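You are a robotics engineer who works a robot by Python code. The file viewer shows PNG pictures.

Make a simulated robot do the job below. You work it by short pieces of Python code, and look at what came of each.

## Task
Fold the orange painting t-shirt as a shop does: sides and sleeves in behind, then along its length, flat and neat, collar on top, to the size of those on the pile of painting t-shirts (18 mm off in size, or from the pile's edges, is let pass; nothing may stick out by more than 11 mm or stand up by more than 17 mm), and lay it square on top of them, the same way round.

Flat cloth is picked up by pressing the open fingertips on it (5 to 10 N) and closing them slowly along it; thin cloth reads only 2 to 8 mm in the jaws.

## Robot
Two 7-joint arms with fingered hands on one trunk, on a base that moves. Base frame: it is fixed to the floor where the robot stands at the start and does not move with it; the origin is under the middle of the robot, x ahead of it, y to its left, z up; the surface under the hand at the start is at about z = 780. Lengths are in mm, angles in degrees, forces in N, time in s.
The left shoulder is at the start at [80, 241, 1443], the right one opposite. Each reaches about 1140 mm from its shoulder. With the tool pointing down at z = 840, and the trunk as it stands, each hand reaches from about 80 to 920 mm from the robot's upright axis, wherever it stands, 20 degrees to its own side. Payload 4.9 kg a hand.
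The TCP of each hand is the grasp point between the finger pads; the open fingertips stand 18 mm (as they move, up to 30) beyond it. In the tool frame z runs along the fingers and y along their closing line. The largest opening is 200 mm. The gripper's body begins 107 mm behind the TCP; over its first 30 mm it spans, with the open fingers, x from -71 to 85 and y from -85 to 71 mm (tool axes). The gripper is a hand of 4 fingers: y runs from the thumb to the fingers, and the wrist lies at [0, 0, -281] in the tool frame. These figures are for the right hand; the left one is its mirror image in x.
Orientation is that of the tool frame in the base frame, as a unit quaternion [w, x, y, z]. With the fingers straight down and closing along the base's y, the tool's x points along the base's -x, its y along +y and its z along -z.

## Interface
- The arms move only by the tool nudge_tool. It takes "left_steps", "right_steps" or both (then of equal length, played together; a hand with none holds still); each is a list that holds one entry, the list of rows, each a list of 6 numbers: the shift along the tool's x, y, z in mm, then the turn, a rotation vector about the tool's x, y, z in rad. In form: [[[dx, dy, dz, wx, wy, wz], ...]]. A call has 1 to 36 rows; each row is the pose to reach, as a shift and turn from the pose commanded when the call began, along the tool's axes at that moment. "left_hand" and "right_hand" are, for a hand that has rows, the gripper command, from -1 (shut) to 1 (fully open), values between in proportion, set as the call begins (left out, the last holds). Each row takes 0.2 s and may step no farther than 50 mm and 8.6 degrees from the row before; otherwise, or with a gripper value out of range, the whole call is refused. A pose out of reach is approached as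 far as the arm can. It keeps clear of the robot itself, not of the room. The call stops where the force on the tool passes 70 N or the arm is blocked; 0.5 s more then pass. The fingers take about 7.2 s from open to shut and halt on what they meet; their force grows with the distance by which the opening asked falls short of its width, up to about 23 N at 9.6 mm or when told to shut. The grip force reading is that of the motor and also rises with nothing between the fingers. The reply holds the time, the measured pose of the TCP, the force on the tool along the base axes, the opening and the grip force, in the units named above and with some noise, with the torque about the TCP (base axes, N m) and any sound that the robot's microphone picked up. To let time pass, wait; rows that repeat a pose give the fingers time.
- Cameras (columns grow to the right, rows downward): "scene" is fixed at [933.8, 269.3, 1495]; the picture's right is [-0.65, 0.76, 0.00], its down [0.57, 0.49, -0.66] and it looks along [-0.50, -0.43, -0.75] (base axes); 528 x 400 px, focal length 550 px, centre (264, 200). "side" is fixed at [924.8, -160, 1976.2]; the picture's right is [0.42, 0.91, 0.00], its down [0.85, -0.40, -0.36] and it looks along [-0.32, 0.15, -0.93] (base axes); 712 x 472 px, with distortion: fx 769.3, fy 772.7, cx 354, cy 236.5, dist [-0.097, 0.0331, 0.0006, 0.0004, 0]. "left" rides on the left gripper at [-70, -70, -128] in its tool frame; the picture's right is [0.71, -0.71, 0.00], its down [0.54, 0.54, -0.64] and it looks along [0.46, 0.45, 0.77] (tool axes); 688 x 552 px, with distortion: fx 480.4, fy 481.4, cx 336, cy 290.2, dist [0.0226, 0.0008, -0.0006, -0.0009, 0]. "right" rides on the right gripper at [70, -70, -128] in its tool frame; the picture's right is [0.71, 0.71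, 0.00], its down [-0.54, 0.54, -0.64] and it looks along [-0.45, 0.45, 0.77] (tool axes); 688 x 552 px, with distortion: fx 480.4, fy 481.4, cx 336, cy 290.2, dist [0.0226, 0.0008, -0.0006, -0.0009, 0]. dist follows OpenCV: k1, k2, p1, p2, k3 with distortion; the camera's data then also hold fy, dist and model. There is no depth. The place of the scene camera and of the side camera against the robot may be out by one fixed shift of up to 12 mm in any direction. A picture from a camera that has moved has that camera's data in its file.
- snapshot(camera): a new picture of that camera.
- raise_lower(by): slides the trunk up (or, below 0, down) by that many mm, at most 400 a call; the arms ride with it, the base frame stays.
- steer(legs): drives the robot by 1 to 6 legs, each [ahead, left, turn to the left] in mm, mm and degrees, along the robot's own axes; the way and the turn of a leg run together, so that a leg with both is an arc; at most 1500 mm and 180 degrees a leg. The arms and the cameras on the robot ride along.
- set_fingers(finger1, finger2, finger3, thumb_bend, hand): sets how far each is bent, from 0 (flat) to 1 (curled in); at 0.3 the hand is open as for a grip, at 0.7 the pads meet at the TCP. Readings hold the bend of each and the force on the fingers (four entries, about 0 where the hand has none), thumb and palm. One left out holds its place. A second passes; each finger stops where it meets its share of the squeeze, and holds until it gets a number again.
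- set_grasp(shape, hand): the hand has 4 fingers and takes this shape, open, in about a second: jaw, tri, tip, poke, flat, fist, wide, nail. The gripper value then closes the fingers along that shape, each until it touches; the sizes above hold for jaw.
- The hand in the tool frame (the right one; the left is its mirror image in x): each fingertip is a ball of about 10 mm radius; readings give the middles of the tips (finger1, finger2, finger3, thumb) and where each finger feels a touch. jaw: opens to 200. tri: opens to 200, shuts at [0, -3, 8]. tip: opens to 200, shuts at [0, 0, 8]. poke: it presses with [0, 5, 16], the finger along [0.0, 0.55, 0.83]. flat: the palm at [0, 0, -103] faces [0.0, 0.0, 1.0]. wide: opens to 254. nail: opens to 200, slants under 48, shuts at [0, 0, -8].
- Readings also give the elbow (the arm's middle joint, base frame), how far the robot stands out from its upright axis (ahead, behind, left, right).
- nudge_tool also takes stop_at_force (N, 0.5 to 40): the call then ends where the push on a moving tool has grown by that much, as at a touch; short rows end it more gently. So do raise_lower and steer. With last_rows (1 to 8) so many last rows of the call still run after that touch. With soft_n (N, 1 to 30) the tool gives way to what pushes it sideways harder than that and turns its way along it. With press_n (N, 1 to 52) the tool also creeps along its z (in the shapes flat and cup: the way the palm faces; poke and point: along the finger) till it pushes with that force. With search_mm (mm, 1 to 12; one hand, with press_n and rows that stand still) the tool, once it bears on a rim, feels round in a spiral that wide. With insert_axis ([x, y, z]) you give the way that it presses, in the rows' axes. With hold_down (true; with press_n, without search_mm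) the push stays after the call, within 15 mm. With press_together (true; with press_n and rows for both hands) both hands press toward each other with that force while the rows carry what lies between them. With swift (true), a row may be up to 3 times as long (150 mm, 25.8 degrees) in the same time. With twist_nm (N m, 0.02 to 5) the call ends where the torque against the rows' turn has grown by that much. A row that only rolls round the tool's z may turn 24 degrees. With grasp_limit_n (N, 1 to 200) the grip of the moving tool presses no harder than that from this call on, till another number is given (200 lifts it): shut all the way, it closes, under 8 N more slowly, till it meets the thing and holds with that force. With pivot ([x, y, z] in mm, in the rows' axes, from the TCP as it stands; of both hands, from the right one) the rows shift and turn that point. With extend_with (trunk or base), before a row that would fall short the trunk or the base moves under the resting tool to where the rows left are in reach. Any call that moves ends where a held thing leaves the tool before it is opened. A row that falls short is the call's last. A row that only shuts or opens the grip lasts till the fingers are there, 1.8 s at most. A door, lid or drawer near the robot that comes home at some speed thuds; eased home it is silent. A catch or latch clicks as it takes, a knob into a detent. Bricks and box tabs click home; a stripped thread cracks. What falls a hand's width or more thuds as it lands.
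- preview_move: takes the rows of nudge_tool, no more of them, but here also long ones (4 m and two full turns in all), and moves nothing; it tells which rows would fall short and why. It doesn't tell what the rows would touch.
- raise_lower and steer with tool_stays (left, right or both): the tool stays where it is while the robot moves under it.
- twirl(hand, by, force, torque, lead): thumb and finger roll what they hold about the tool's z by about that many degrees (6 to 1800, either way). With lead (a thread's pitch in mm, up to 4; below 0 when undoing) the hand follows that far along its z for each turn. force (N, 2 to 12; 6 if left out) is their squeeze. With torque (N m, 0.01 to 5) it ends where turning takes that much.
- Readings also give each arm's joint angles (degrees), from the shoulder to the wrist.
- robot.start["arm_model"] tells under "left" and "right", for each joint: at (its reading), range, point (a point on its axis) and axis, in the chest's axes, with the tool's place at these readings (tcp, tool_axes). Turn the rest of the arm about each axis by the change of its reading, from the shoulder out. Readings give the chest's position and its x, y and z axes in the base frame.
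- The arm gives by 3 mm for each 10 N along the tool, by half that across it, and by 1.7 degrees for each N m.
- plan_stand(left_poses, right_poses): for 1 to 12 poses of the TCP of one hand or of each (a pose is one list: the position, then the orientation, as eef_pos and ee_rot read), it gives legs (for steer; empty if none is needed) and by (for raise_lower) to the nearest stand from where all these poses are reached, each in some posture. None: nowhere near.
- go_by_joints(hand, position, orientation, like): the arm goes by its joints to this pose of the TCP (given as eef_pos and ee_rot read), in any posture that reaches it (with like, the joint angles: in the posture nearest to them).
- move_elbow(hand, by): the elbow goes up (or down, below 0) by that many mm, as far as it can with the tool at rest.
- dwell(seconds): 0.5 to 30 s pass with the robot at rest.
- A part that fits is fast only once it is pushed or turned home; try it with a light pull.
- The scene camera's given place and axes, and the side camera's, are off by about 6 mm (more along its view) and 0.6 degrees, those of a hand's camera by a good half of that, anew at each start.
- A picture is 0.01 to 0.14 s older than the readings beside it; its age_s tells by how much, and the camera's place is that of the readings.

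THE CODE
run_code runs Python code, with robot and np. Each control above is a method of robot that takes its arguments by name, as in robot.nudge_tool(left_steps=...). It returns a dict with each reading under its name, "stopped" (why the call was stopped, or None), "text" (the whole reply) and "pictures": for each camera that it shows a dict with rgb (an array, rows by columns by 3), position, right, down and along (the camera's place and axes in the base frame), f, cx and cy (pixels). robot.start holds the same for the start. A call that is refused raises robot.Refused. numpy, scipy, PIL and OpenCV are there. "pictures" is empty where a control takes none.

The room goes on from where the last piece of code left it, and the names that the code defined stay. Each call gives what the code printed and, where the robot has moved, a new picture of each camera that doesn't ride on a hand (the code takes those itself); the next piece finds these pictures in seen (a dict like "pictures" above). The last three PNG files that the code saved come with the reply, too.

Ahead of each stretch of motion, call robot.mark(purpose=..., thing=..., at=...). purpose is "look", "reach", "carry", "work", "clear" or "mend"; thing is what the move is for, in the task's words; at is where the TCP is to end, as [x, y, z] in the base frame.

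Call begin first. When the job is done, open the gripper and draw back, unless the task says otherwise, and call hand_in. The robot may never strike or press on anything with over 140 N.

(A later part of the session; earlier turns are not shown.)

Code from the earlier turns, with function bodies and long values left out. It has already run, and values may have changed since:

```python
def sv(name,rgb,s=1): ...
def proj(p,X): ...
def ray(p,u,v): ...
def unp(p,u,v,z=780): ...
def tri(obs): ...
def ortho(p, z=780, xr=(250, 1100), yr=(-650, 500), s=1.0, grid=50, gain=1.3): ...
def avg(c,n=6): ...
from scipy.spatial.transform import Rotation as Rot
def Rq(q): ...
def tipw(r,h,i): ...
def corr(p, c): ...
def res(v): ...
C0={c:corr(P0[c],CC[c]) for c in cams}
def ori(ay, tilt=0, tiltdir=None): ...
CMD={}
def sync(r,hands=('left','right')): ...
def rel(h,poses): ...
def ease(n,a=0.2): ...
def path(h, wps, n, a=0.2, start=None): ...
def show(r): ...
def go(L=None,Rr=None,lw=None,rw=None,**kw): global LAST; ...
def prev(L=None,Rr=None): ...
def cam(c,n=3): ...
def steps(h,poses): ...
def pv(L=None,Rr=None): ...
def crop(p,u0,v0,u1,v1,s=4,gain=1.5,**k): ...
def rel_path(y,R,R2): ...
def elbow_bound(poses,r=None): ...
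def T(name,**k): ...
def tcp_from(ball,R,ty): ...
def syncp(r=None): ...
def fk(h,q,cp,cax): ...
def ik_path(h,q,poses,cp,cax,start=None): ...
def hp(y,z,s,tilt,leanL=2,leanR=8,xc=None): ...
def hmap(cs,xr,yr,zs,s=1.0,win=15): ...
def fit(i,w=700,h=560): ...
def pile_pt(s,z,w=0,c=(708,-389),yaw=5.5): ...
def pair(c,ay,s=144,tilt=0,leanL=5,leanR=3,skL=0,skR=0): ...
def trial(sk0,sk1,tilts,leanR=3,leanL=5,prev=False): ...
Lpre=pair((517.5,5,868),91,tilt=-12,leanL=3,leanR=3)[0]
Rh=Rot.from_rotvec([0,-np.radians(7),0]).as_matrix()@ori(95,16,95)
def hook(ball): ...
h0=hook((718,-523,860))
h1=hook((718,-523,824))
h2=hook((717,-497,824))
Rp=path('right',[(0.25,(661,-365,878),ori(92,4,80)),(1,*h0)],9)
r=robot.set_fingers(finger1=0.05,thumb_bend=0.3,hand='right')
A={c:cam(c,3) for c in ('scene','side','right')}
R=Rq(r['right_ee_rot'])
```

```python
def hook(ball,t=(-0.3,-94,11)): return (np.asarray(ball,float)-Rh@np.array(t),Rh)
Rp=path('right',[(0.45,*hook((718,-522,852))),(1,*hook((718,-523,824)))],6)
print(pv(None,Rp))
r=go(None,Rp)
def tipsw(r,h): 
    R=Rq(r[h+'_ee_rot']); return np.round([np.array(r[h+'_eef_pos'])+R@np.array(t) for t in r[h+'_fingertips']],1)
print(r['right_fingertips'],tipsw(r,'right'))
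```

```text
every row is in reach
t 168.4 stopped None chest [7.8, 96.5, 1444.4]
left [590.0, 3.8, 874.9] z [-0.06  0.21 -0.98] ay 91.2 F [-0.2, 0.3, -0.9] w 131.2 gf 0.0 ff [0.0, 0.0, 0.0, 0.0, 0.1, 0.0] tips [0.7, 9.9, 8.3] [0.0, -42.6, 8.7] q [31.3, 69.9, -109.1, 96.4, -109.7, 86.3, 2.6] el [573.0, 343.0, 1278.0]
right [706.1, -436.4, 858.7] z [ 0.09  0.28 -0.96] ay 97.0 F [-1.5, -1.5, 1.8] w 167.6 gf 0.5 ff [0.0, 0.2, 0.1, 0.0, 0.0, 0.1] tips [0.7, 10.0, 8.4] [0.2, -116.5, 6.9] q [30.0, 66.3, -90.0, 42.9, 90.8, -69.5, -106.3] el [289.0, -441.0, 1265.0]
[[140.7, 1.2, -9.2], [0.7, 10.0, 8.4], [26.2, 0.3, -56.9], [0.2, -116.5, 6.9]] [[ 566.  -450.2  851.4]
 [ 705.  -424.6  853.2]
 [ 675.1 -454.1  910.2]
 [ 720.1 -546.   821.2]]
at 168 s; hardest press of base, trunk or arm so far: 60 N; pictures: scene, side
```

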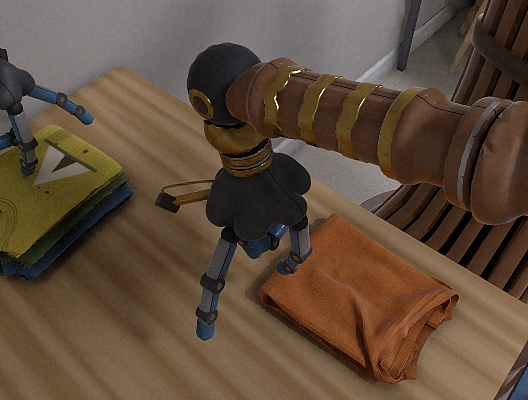

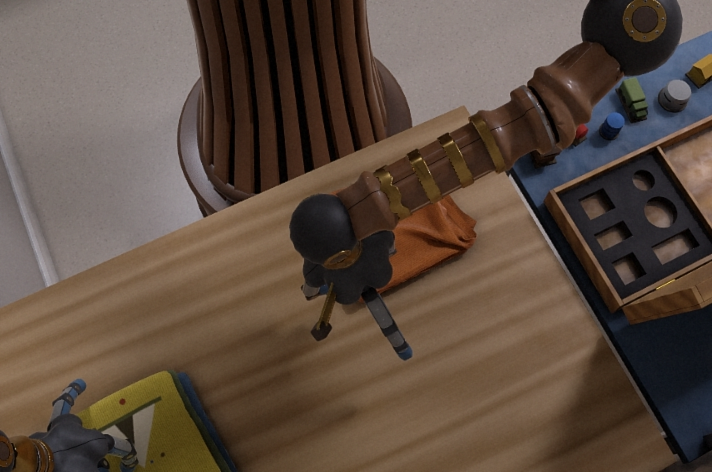

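```python
TH=(0.2,-116.5,6.9)
Rp=[hook(b,TH) for b in ((720,-540,823),(720,-528,825),(720,-518,825),(719.5,-511,825),(719,-506,825),(718.5,-502,825),(718,-500,825))]
r=go(None,Rp); print(tipsw(r,'right'))
A={c:cam(c,3) for c in ('scene','side','right')}
a=ortho(C0['scene'],837,(540,900),(-560,-240),2.2,50,1.3); b=ortho(A['scene'],837,(540,900),(-560,-240),2.2,50,1.3)
sv('a.png',np.hstack([a,b]))
```

```text
t 170.2 stopped None chest [7.5, 96.4, 1444.4]
left [589.8, 3.7, 874.9] z [-0.06  0.21 -0.98] ay 91.2 F [-0.2, 0.3, -0.8] w 131.2 gf 0.0 ff [0.1, 0.0, 0.1, 0.0, 0.1, 0.1] tips [0.7, 9.9, 8.3] [0.0, -42.6, 8.7] q [31.3, 69.9, -109.1, 96.4, -109.6, 86.3, 2.6] el [573.0, 343.0, 1278.0]
right [703.7, -392.1, 861.9] z [ 0.09  0.27 -0.96] ay 97.0 F [0.7, -4.4, 0.9] w 168.0 gf 0.9 ff [0.0, 0.0, 0.0, 0.0, 1.6, 0.0] tips [0.7, 10.0, 8.4] [0.3, -116.9, 6.0] q [31.9, 65.6, -91.1, 52.2, 87.3, -68.8, -98.0] el [277.0, -448.0, 1259.0]
[[ 563.6 -405.9  854.3]
 [ 702.6 -380.3  856.4]
 [ 672.6 -409.6  913.4]
 [ 717.6 -502.5  825.6]]
at 170 s; hardest press of base, trunk or arm so far: 60 N; pictures: scene, side, a.png
```

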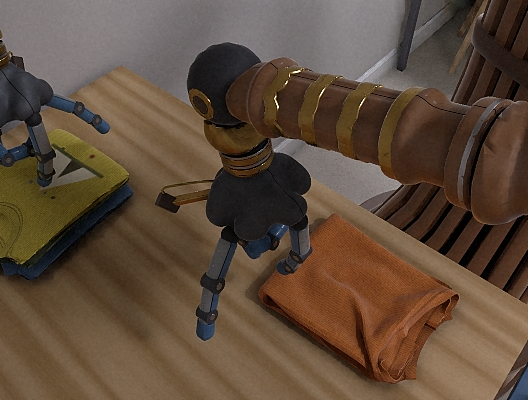

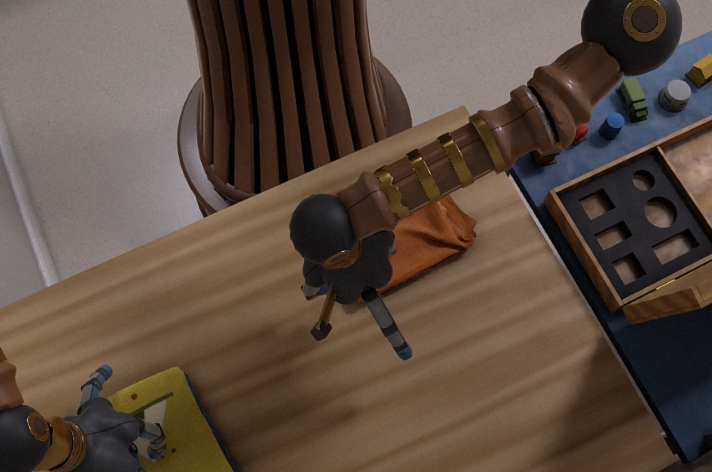

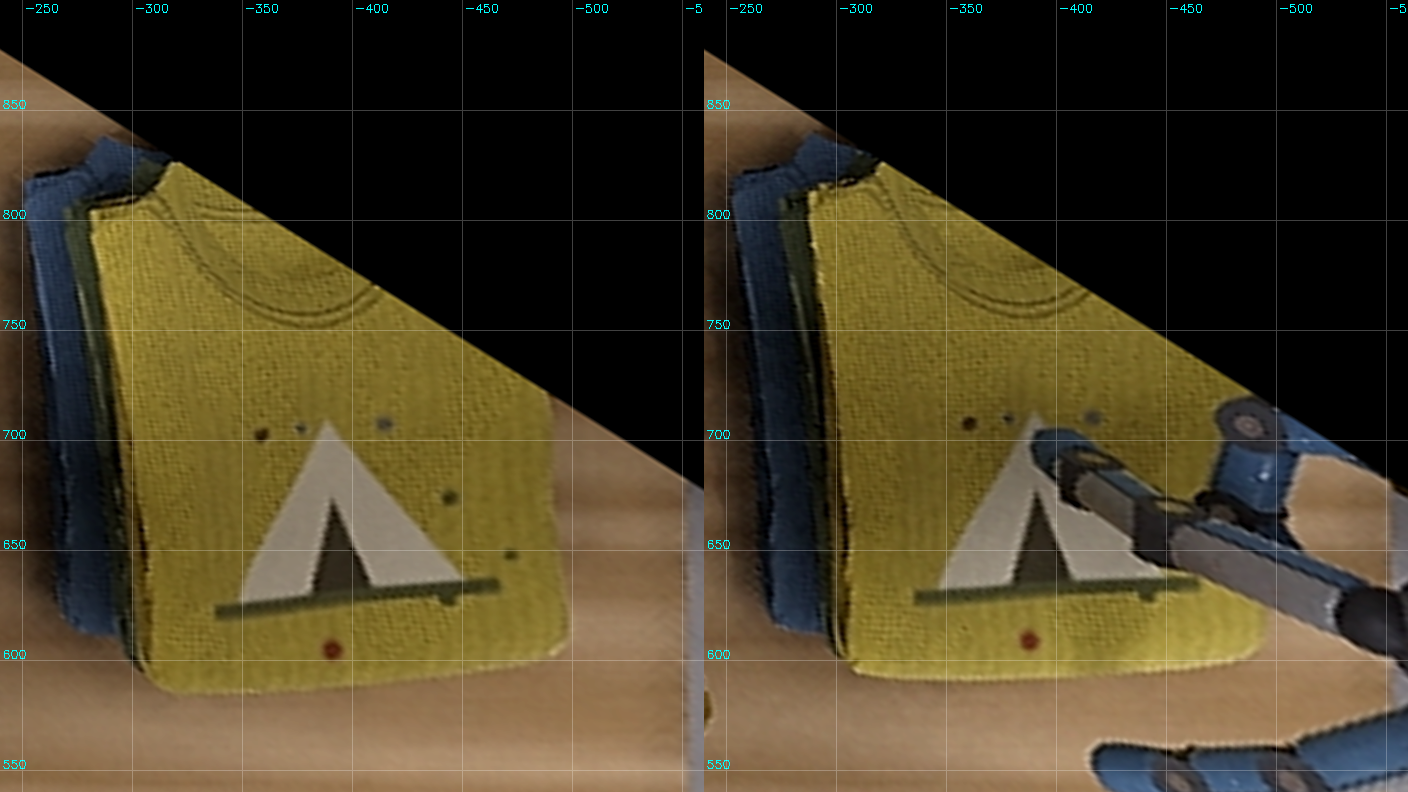

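```python
Rpre=pair((517.5,5,868),91,tilt=-12,leanL=3,leanR=3,skR=-5)[1]
p=CMD['right'][0]
Rp=path('right',[(0.04,p+[0,-6,6],Rh),(0.16,p+[-4,-5,48],Rh),(0.42,(600,-325,935),ori(92,14,80)),(0.72,(478,-170,915),Rpre[1]),(1,*Rpre)],22,a=0.25)
print(steps('right',Rp),elbow_bound(Rp),pv(None,Rp)); print(np.round([q[0] for q in Rp[:8]]))
robot.mark(purpose="reach",thing="orange painting t-shirt (fold end)",at=[446,4,803])
r=go(None,Rp)
r=robot.set_fingers(finger1=0.22,thumb_bend=0.58,hand='right'); LAST=r
print(r['right_fingertips'])
A={c:cam(c,4) for c in ('scene','side','left','right')}
sv('a.png',np.hstack([crop(A[h],0,0,688,552,1.2,1.6,step=40) for h in ('left','right')]))
sv('b.png',np.hstack([ortho(A[h],797,(390,650),(-80,120),3,25,1.6) for h in ('left','right')]))
```

```text
(39.6, 1.2) -543 every row is in reach
[[ 704. -392.  863.]
 [ 704. -396.  867.]
 [ 704. -396.  878.]
 [ 702. -396.  898.]
 [ 699. -395.  912.]
 [ 687. -388.  920.]
 [ 665. -374.  927.]
 [ 638. -355.  932.]]
t 175.6 stopped None chest [6.7, 98.0, 1444.2]
left [590.1, 4.5, 874.8] z [-0.06  0.21 -0.98] ay 91.2 F [-0.2, 0.0, 0.1] w 131.2 gf 0.1 ff [0.1, 0.0, 0.1, 0.1, 0.0, 0.0] tips [0.7, 9.9, 8.3] [0.0, -42.6, 8.7] q [31.3, 69.9, -109.0, 96.2, -109.6, 86.3, 2.4] el [573.0, 341.9, 1278.0]
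right [445.6, 2.2, 875.9] z [ 0.05  0.21 -0.98] ay 85.8 F [0.0, -2.2, -0.3] w 167.6 gf 0.0 ff [0.0, 0.0, 0.1, 0.0, 0.0, 0.1] tips [0.7, 10.0, 8.4] [-0.5, -116.0, 6.6] q [33.8, 56.1, -109.4, 115.1, 53.4, -77.0, -18.3] el [240.0, -424.0, 1183.0]
[[122.0, -0.9, 1.3], [0.7, 10.0, 8.4], [26.2, 0.3, -56.9], [0.4, -51.4, 13.0]]
at 177 s; hardest press of base, trunk or arm so far: 60 N; pictures: scene, side, a.png, b.png
```

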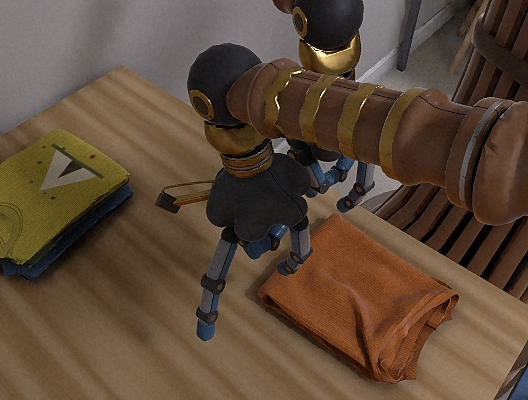

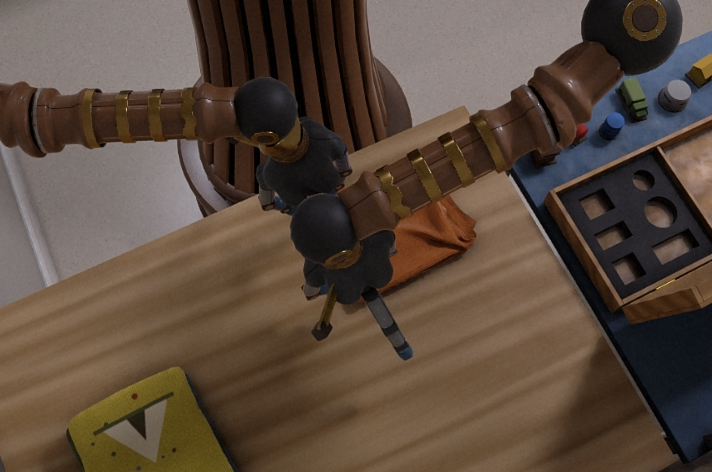

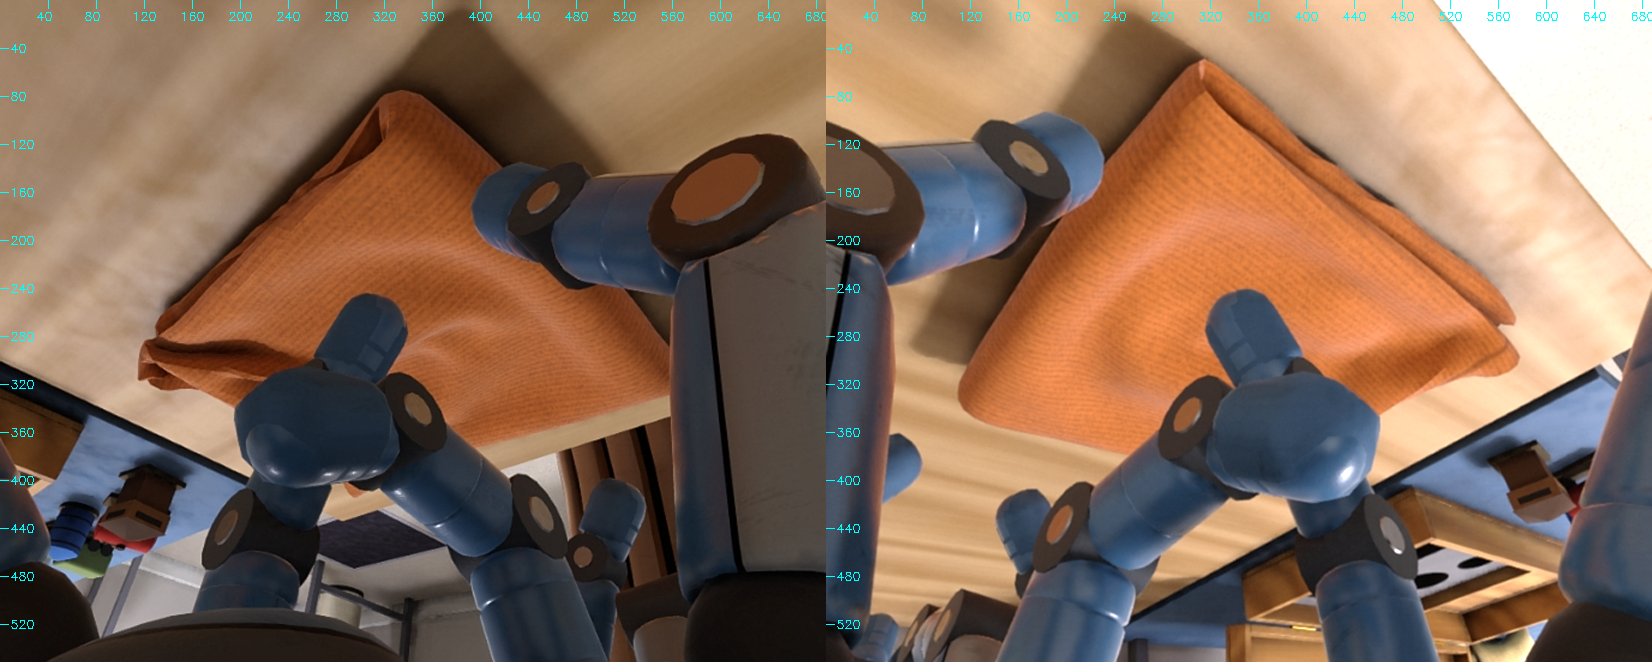

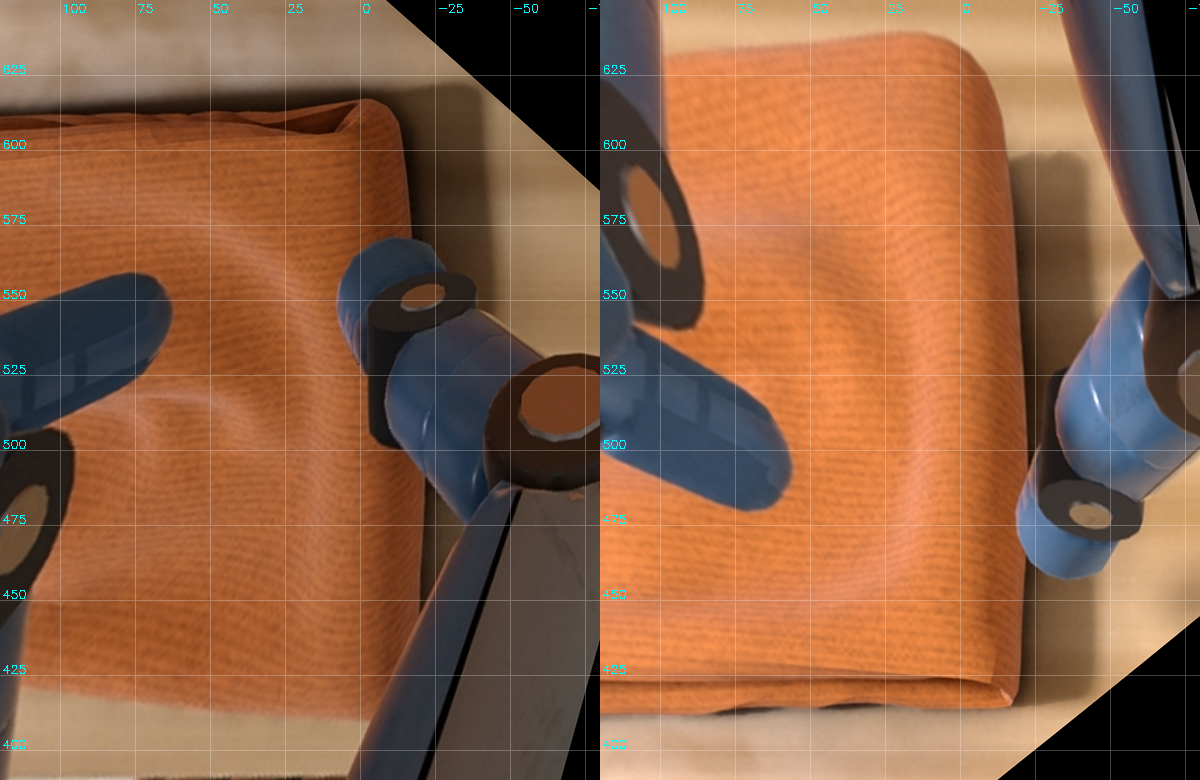

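```python
RL,RR=Lpre[1],Rpre[1]
def f2(P,R): return (np.asarray(P,float)-R@np.array([0.7,10,8.4]),R)
zs=(858,845,830,818,810,805,802,800,799)
L=[f2((587,16,z),RL) for z in zs]; Rr=[f2((446,13,z),RR) for z in zs]
print(pv(L,Rr))
r=go(L[:4],Rr[:4]); print(tipsw(r,'left'),tipsw(r,'right'))
r=go(L[4:],Rr[4:],stop_at_force=7); print(tipsw(r,'left'),tipsw(r,'right'))
A={c:cam(c,3) for c in ('scene','left','right')}
sv('a.png',np.hstack([crop(A[h],0,0,688,552,1.2,1.6,step=40) for h in ('left','right')]))
sv('b.png',crop(A['scene'],225,180,475,395,4.5,1.5))
```

```text
every row is in reach
t 178.1 stopped None chest [6.7, 97.9, 1444.3]
left [588.5, 4.5, 822.7] z [-0.06  0.21 -0.98] ay 91.2 F [-2.2, -1.4, -0.6] w 131.2 gf 0.0 ff [0.0, 0.0, 0.0, 0.0, 0.1, 0.0] tips [0.7, 9.9, 8.3] [0.0, -42.6, 8.7] q [29.9, 66.8, -111.8, 91.1, -112.0, 82.4, 0.9] el [563.0, 331.0, 1254.0]
right [445.7, 1.4, 823.8] z [ 0.05  0.21 -0.98] ay 85.8 F [-0.2, -0.3, 2.7] w 114.8 gf 0.1 ff [0.1, 0.0, 0.0, 0.0, 0.0, 0.0] tips [0.7, 10.0, 8.4] [0.4, -43.1, 9.1] q [34.2, 53.3, -112.7, 109.8, 50.4, -72.8, -20.8] el [229.0, -414.0, 1163.9]
[[728.4   6.3 825.1]
 [587.1  15.9 816.7]
 [618.4  -6.4 876.1]
 [588.8 -35.3 805.3]] [[324.1  10.5 818.5]
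 [446.1  13.  817.7]
 [416.9  -8.1 878.6]
 [442.7 -38.7 805.8]]
t 180.0 stopped stopped in row 5 (left hand): the force on the tool changed by as much as was asked; the commanded pose now lies on the row's line, as far along as the tool got chest [5.7, 98.4, 1443.6]
left [588.4, 4.3, 809.0] z [-0.06  0.2  -0.98] ay 91.2 F [-1.0, 1.4, 6.2] w 131.6 gf 3.8 ff [0.0, 0.1, 0.1, 0.1, 6.4, 0.0] tips [0.7, 9.9, 8.3] [-0.3, -43.0, 9.0] q [29.6, 66.0, -112.5, 89.8, -112.7, 81.1, 0.4] el [561.0, 329.0, 1248.0]
right [446.1, 2.0, 807.9] z [ 0.05  0.21 -0.98] ay 85.8 F [0.6, 0.1, 3.9] w 114.8 gf 1.0 ff [0.1, 0.1, 0.0, 0.0, 2.8, 0.0] tips [0.7, 10.0, 8.4] [0.7, -42.7, 7.8] q [33.6, 53.0, -113.7, 108.0, 49.9, -71.2, -21.0] el [230.0, -411.0, 1161.0]
[[728.3   6.1 811.6]
 [587.   15.6 802.9]
 [618.2  -6.3 862.6]
 [589.1 -36.  791.4]] [[324.5  11.1 802.6]
 [446.5  13.5 801.8]
 [417.3  -7.4 862.7]
 [442.7 -38.  791.3]]
at 180 s; hardest press of base, trunk or arm so far: 60 N; pictures: scene, side, a.png, b.png
```

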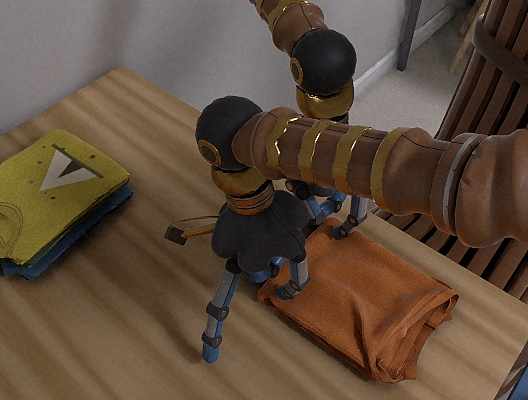

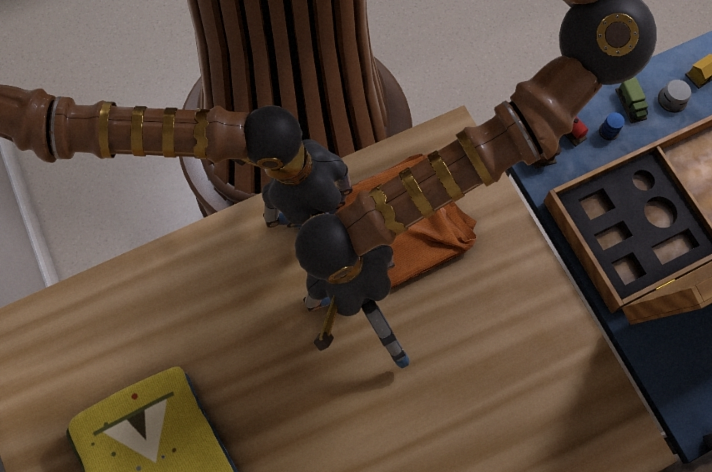

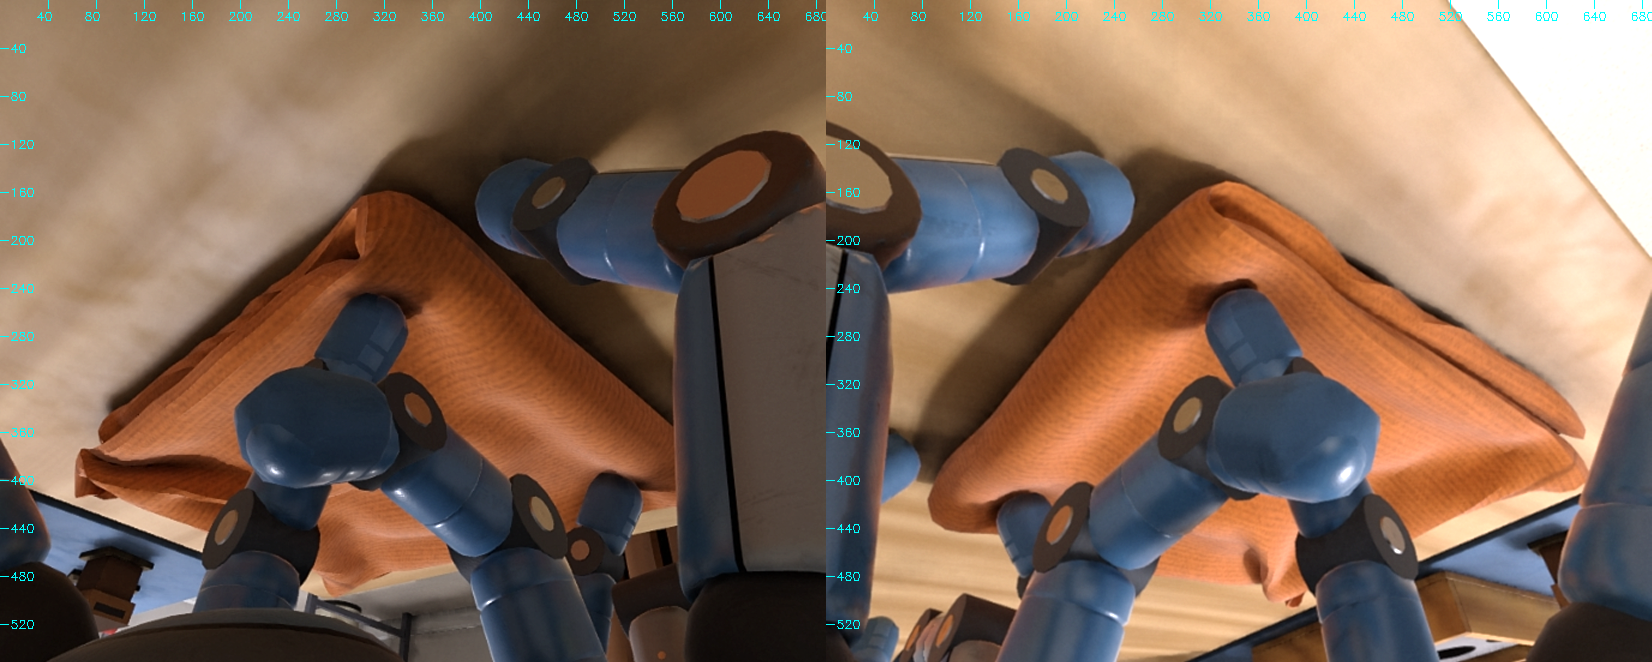

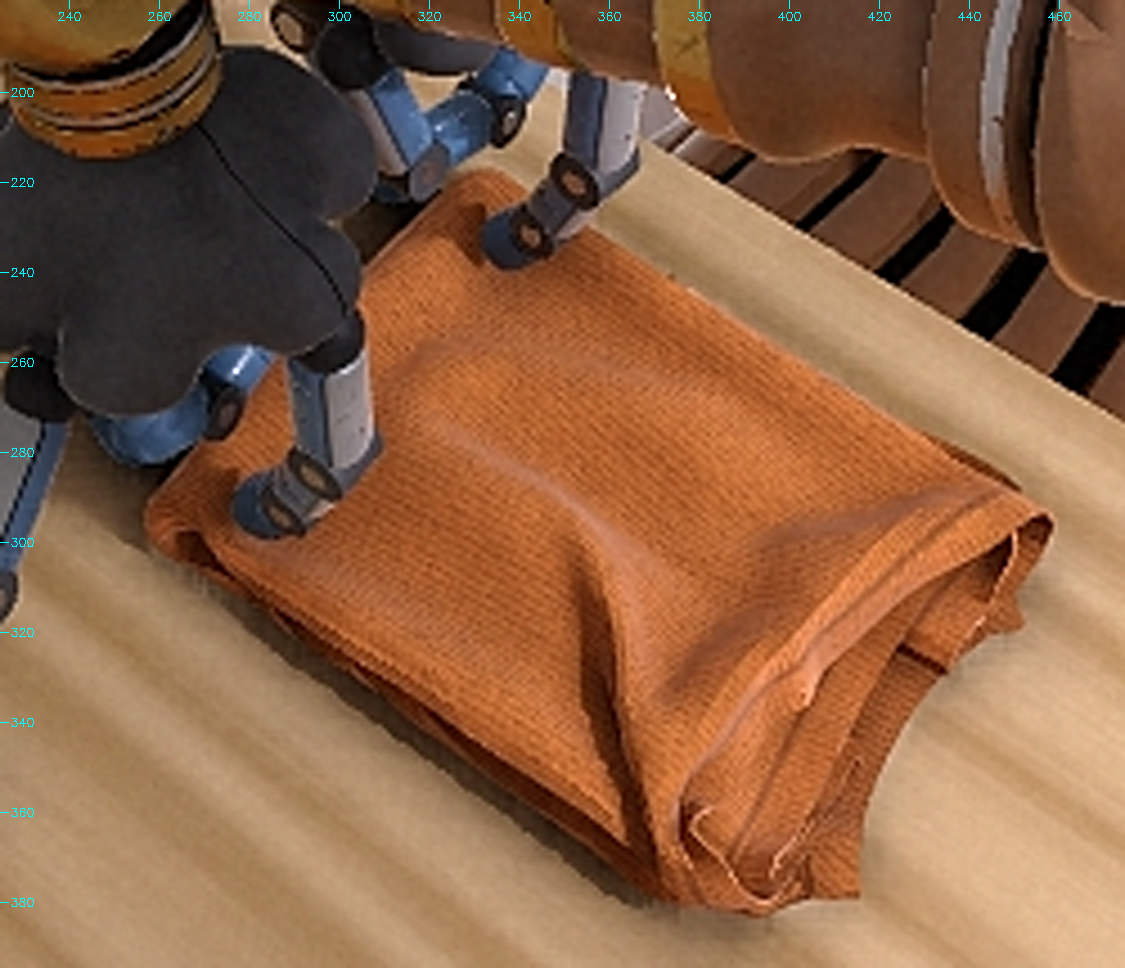

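```python
def thp(P,R): return (np.asarray(P,float)-R@np.array([0.3,-42.8,8.4]),R)
L=[];Rr=[]
for t in (-10,-7.5,-6):
    l,r_=pair((0,0,0),91,tilt=t,leanL=3,leanR=3,skR=-5)
    L.append(thp((589.1,-36,790.0),l[1])); Rr.append(thp((442.7,-38,790.0),r_[1]))
r=go(L,Rr); print(tipsw(r,'left'),tipsw(r,'right'))
A={c:cam(c,3) for c in ('left','right')}
sv('a.png',np.hstack([crop(A[h],120,80,520,440,2,1.6,step=40) for h in ('left','right')]))
```

```text
t 181.1 stopped None chest [5.3, 98.7, 1443.7]
left [589.7, 6.3, 804.5] z [-0.05  0.11 -0.99] ay 90.9 F [-1.7, 1.2, 9.7] w 131.2 gf 1.9 ff [0.0, 0.0, 0.1, 0.1, 2.8, 0.1] tips [1.0, 9.3, 6.5] [0.5, -41.6, 7.9] q [33.8, 65.4, -113.1, 92.6, -114.7, 76.6, -1.0] el [555.0, 358.0, 1243.0]
right [445.3, 3.5, 804.1] z [ 0.06  0.11 -0.99] ay 86.1 F [0.9, -0.6, 7.3] w 115.5 gf 0.5 ff [0.1, 0.1, 0.1, 0.0, 1.9, 0.0] tips [0.4, 9.8, 7.2] [0.1, -44.9, 7.3] q [29.3, 53.3, -113.3, 107.3, 47.0, -75.9, -17.1] el [250.0, -393.0, 1163.0]
[[ 7.296e+02  7.600e+00  8.076e+02]
 [ 5.882e+02  1.620e+01  7.991e+02]
 [ 6.192e+02  6.000e-01  8.590e+02]
 [ 5.894e+02 -3.420e+01  7.921e+02]] [[ 3.238e+02  1.160e+01  7.969e+02]
 [ 4.460e+02  1.400e+01  7.980e+02]
 [ 4.161e+02 -4.000e-01  8.594e+02]
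 [ 4.426e+02 -4.020e+01  7.918e+02]]
at 181 s; hardest press of base, trunk or arm so far: 60 N; pictures: scene, side, a.png
```

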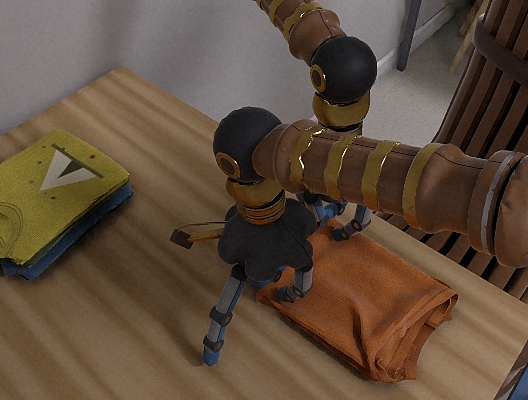

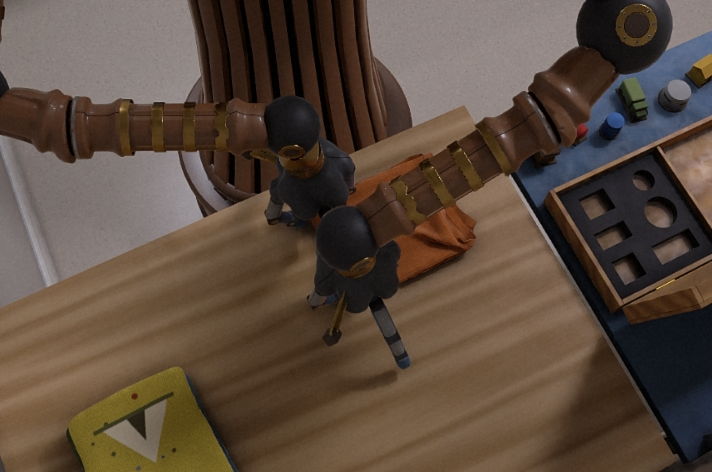

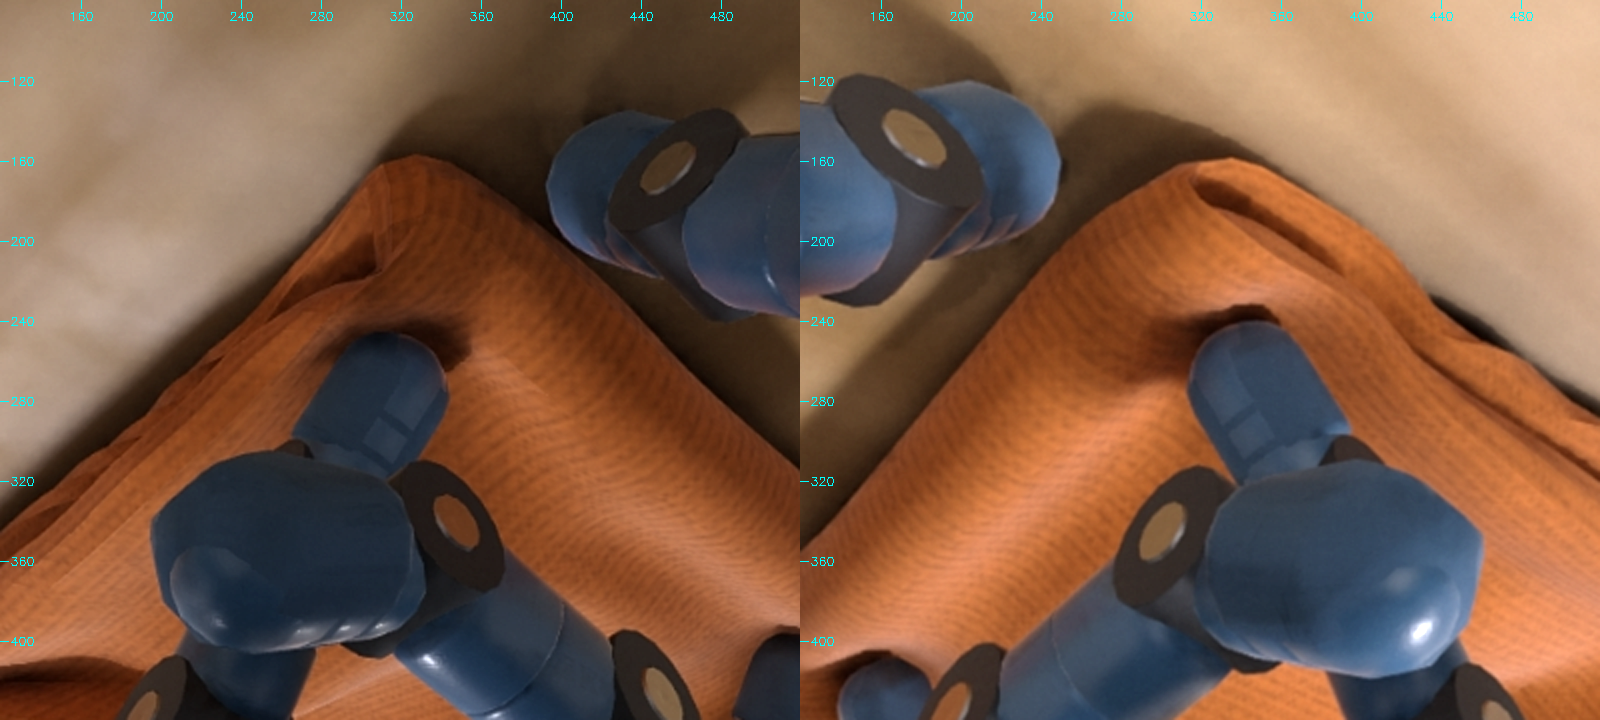

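```python
robot.mark(purpose="reach",thing="orange painting t-shirt (pinch the fold end)",at=[517,5,804])
r=robot.set_fingers(thumb_bend=0.71,hand='left'); LAST=r
r=robot.set_fingers(thumb_bend=0.71,hand='right'); LAST=r; show(r)
print(r['left_bend'],r['right_bend'])
A={c:cam(c,3) for c in ('scene','left','right')}
sv('a.png',np.hstack([crop(A[h],120,80,520,440,2,1.6,step=40) for h in ('left','right')]))
sv('b.png',crop(A['scene'],225,180,475,395,4.5,1.5))
```

```text
t 183.4 stopped None chest [5.2, 98.3, 1443.7]
left [589.7, 5.0, 805.4] z [-0.05  0.1  -0.99] ay 90.9 F [-1.6, -1.3, 10.7] w 129.5 gf 3.1 ff [0.0, 0.0, 0.0, 0.0, 5.9, 0.1] tips [0.2, 10.2, 7.8] [-0.4, -35.2, 9.9] q [34.0, 65.4, -113.1, 92.9, -114.8, 76.3, -1.0] el [555.0, 359.0, 1243.0]
right [445.6, 2.6, 804.8] z [ 0.06  0.11 -0.99] ay 86.0 F [0.2, -2.2, 7.3] w 108.5 gf 0.1 ff [0.0, 0.0, 0.0, 0.0, 0.0, 0.0] tips [0.2, 11.5, 8.9] [0.3, -13.9, 10.1] q [29.4, 53.3, -113.2, 107.4, 47.0, -76.0, -17.1] el [250.0, -394.0, 1164.0]
[0.1, 0.7, 1.0, 0.62] [0.22, 0.69, 1.0, 0.69]
at 184 s; hardest press of base, trunk or arm so far: 60 N; pictures: scene, side, a.png, b.png
```

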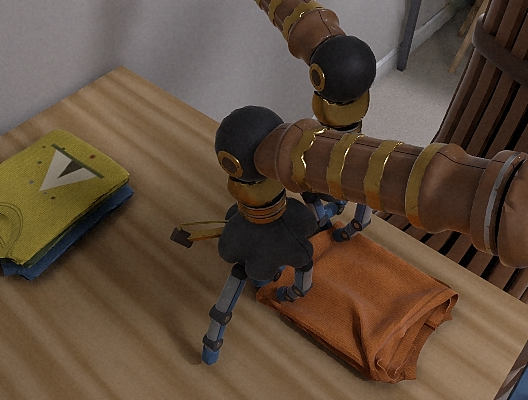

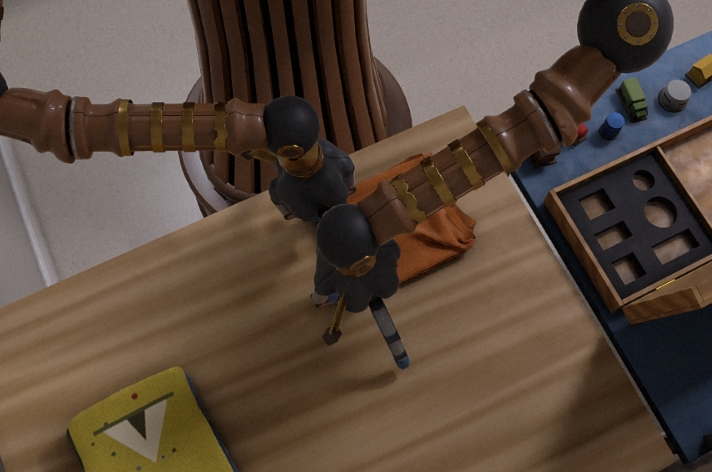

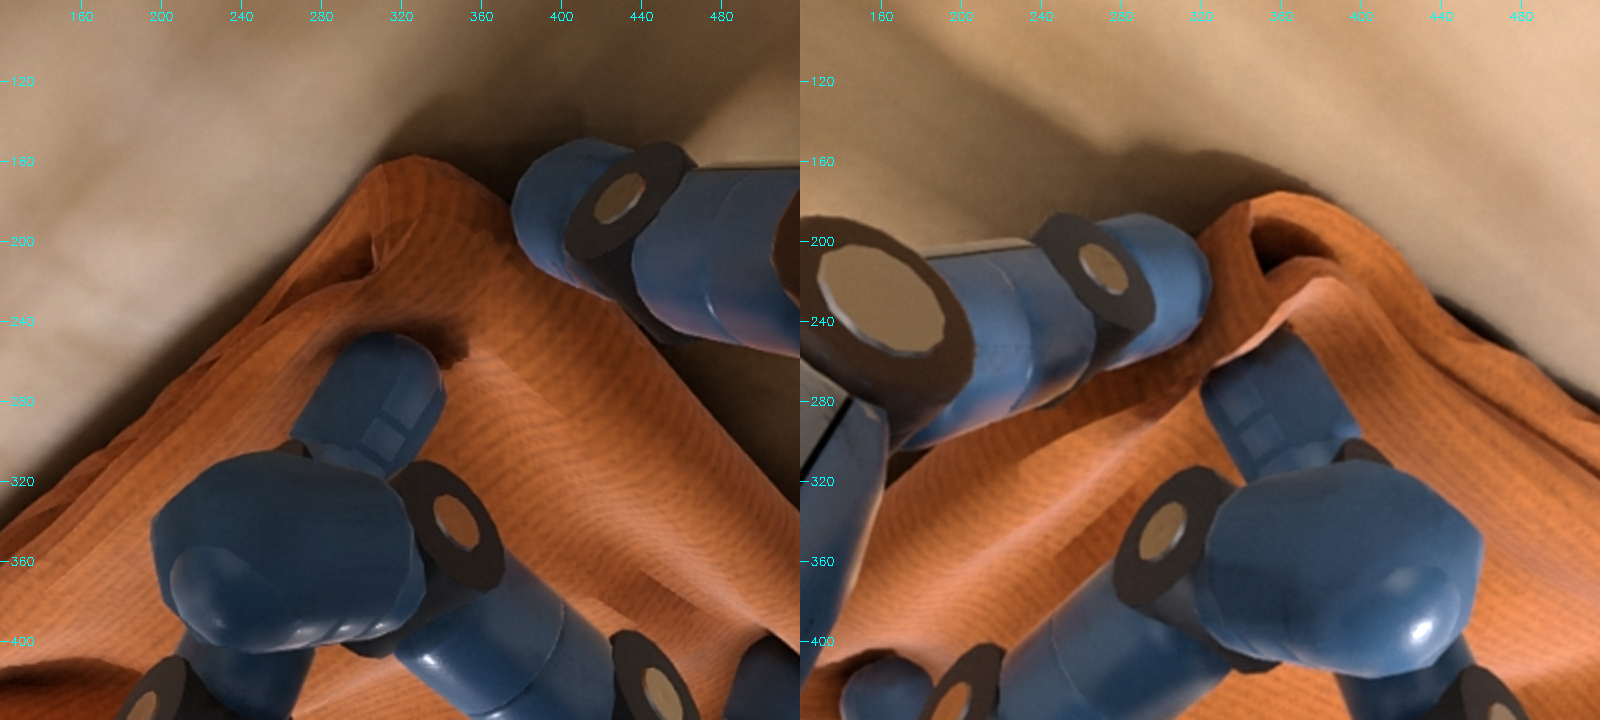

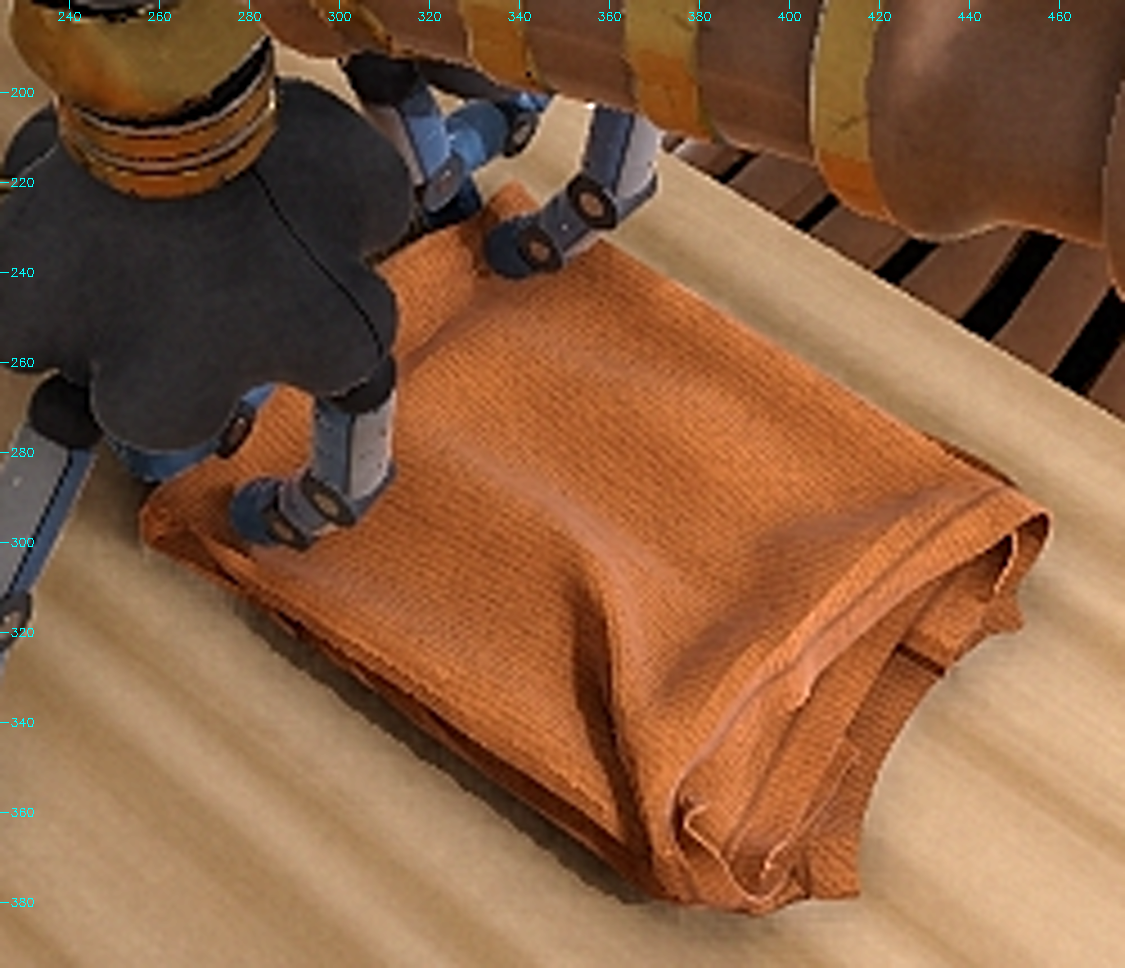

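```python
p,R=CMD['left']
r=go([(p+[0,0,1.6],R)],None)
r=robot.set_fingers(thumb_bend=0.71,hand='left'); LAST=r; show(r)
print(r['left_bend'],r['right_bend'])
A={c:cam(c,3) for c in ('scene','left','right')}
sv('a.png',np.hstack([crop(A[h],120,80,520,440,2,1.6,step=40) for h in ('left','right')]))
sv('b.png',crop(A['scene'],225,180,475,395,4.5,1.5))
```

```text
t 184.2 stopped None chest [5.5, 98.2, 1443.6]
left [589.6, 5.6, 805.6] z [-0.05  0.1  -0.99] ay 90.9 F [-1.5, -1.8, 8.0] w 129.5 gf 2.5 ff [0.0, 0.0, 0.1, 0.0, 4.6, 0.1] tips [0.9, 9.2, 8.1] [-0.4, -35.2, 9.9] q [34.0, 65.4, -113.1, 93.0, -114.8, 76.4, -0.9] el [555.0, 359.0, 1243.0]
right [445.7, 2.4, 805.0] z [ 0.06  0.11 -0.99] ay 86.0 F [0.1, -2.4, 7.3] w 108.5 gf 0.1 ff [0.0, 0.1, 0.0, 0.0, 0.1, 0.0] tips [-0.7, 12.0, 9.2] [0.7, -12.8, 9.6] q [29.4, 53.3, -113.2, 107.5, 47.1, -76.0, -17.2] el [249.0, -394.0, 1164.0]
t 185.6 stopped None chest [5.3, 98.2, 1443.6]
left [589.2, 5.6, 805.8] z [-0.05  0.11 -0.99] ay 90.9 F [-0.8, -2.2, 6.9] w 125.6 gf 0.1 ff [0.0, 0.0, 0.1, 0.0, 0.0, 0.0] tips [1.0, 11.6, 8.5] [0.2, -10.9, 8.3] q [33.8, 65.5, -113.1, 92.8, -114.6, 76.7, -0.8] el [555.0, 358.0, 1243.0]
right [445.6, 2.4, 805.0] z [ 0.06  0.11 -0.99] ay 86.1 F [0.2, -2.3, 7.3] w 108.5 gf 0.0 ff [0.0, 0.0, 0.0, 0.0, 0.0, 0.0] tips [-0.7, 12.0, 9.2] [0.7, -12.8, 9.6] q [29.4, 53.3, -113.2, 107.5, 47.0, -76.0, -17.2] el [249.0, -394.0, 1164.0]
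[0.1, 0.69, 1.0, 0.71] [0.22, 0.69, 1.0, 0.7]
at 186 s; hardest press of base, trunk or arm so far: 60 N; pictures: scene, side, a.png, b.png
```

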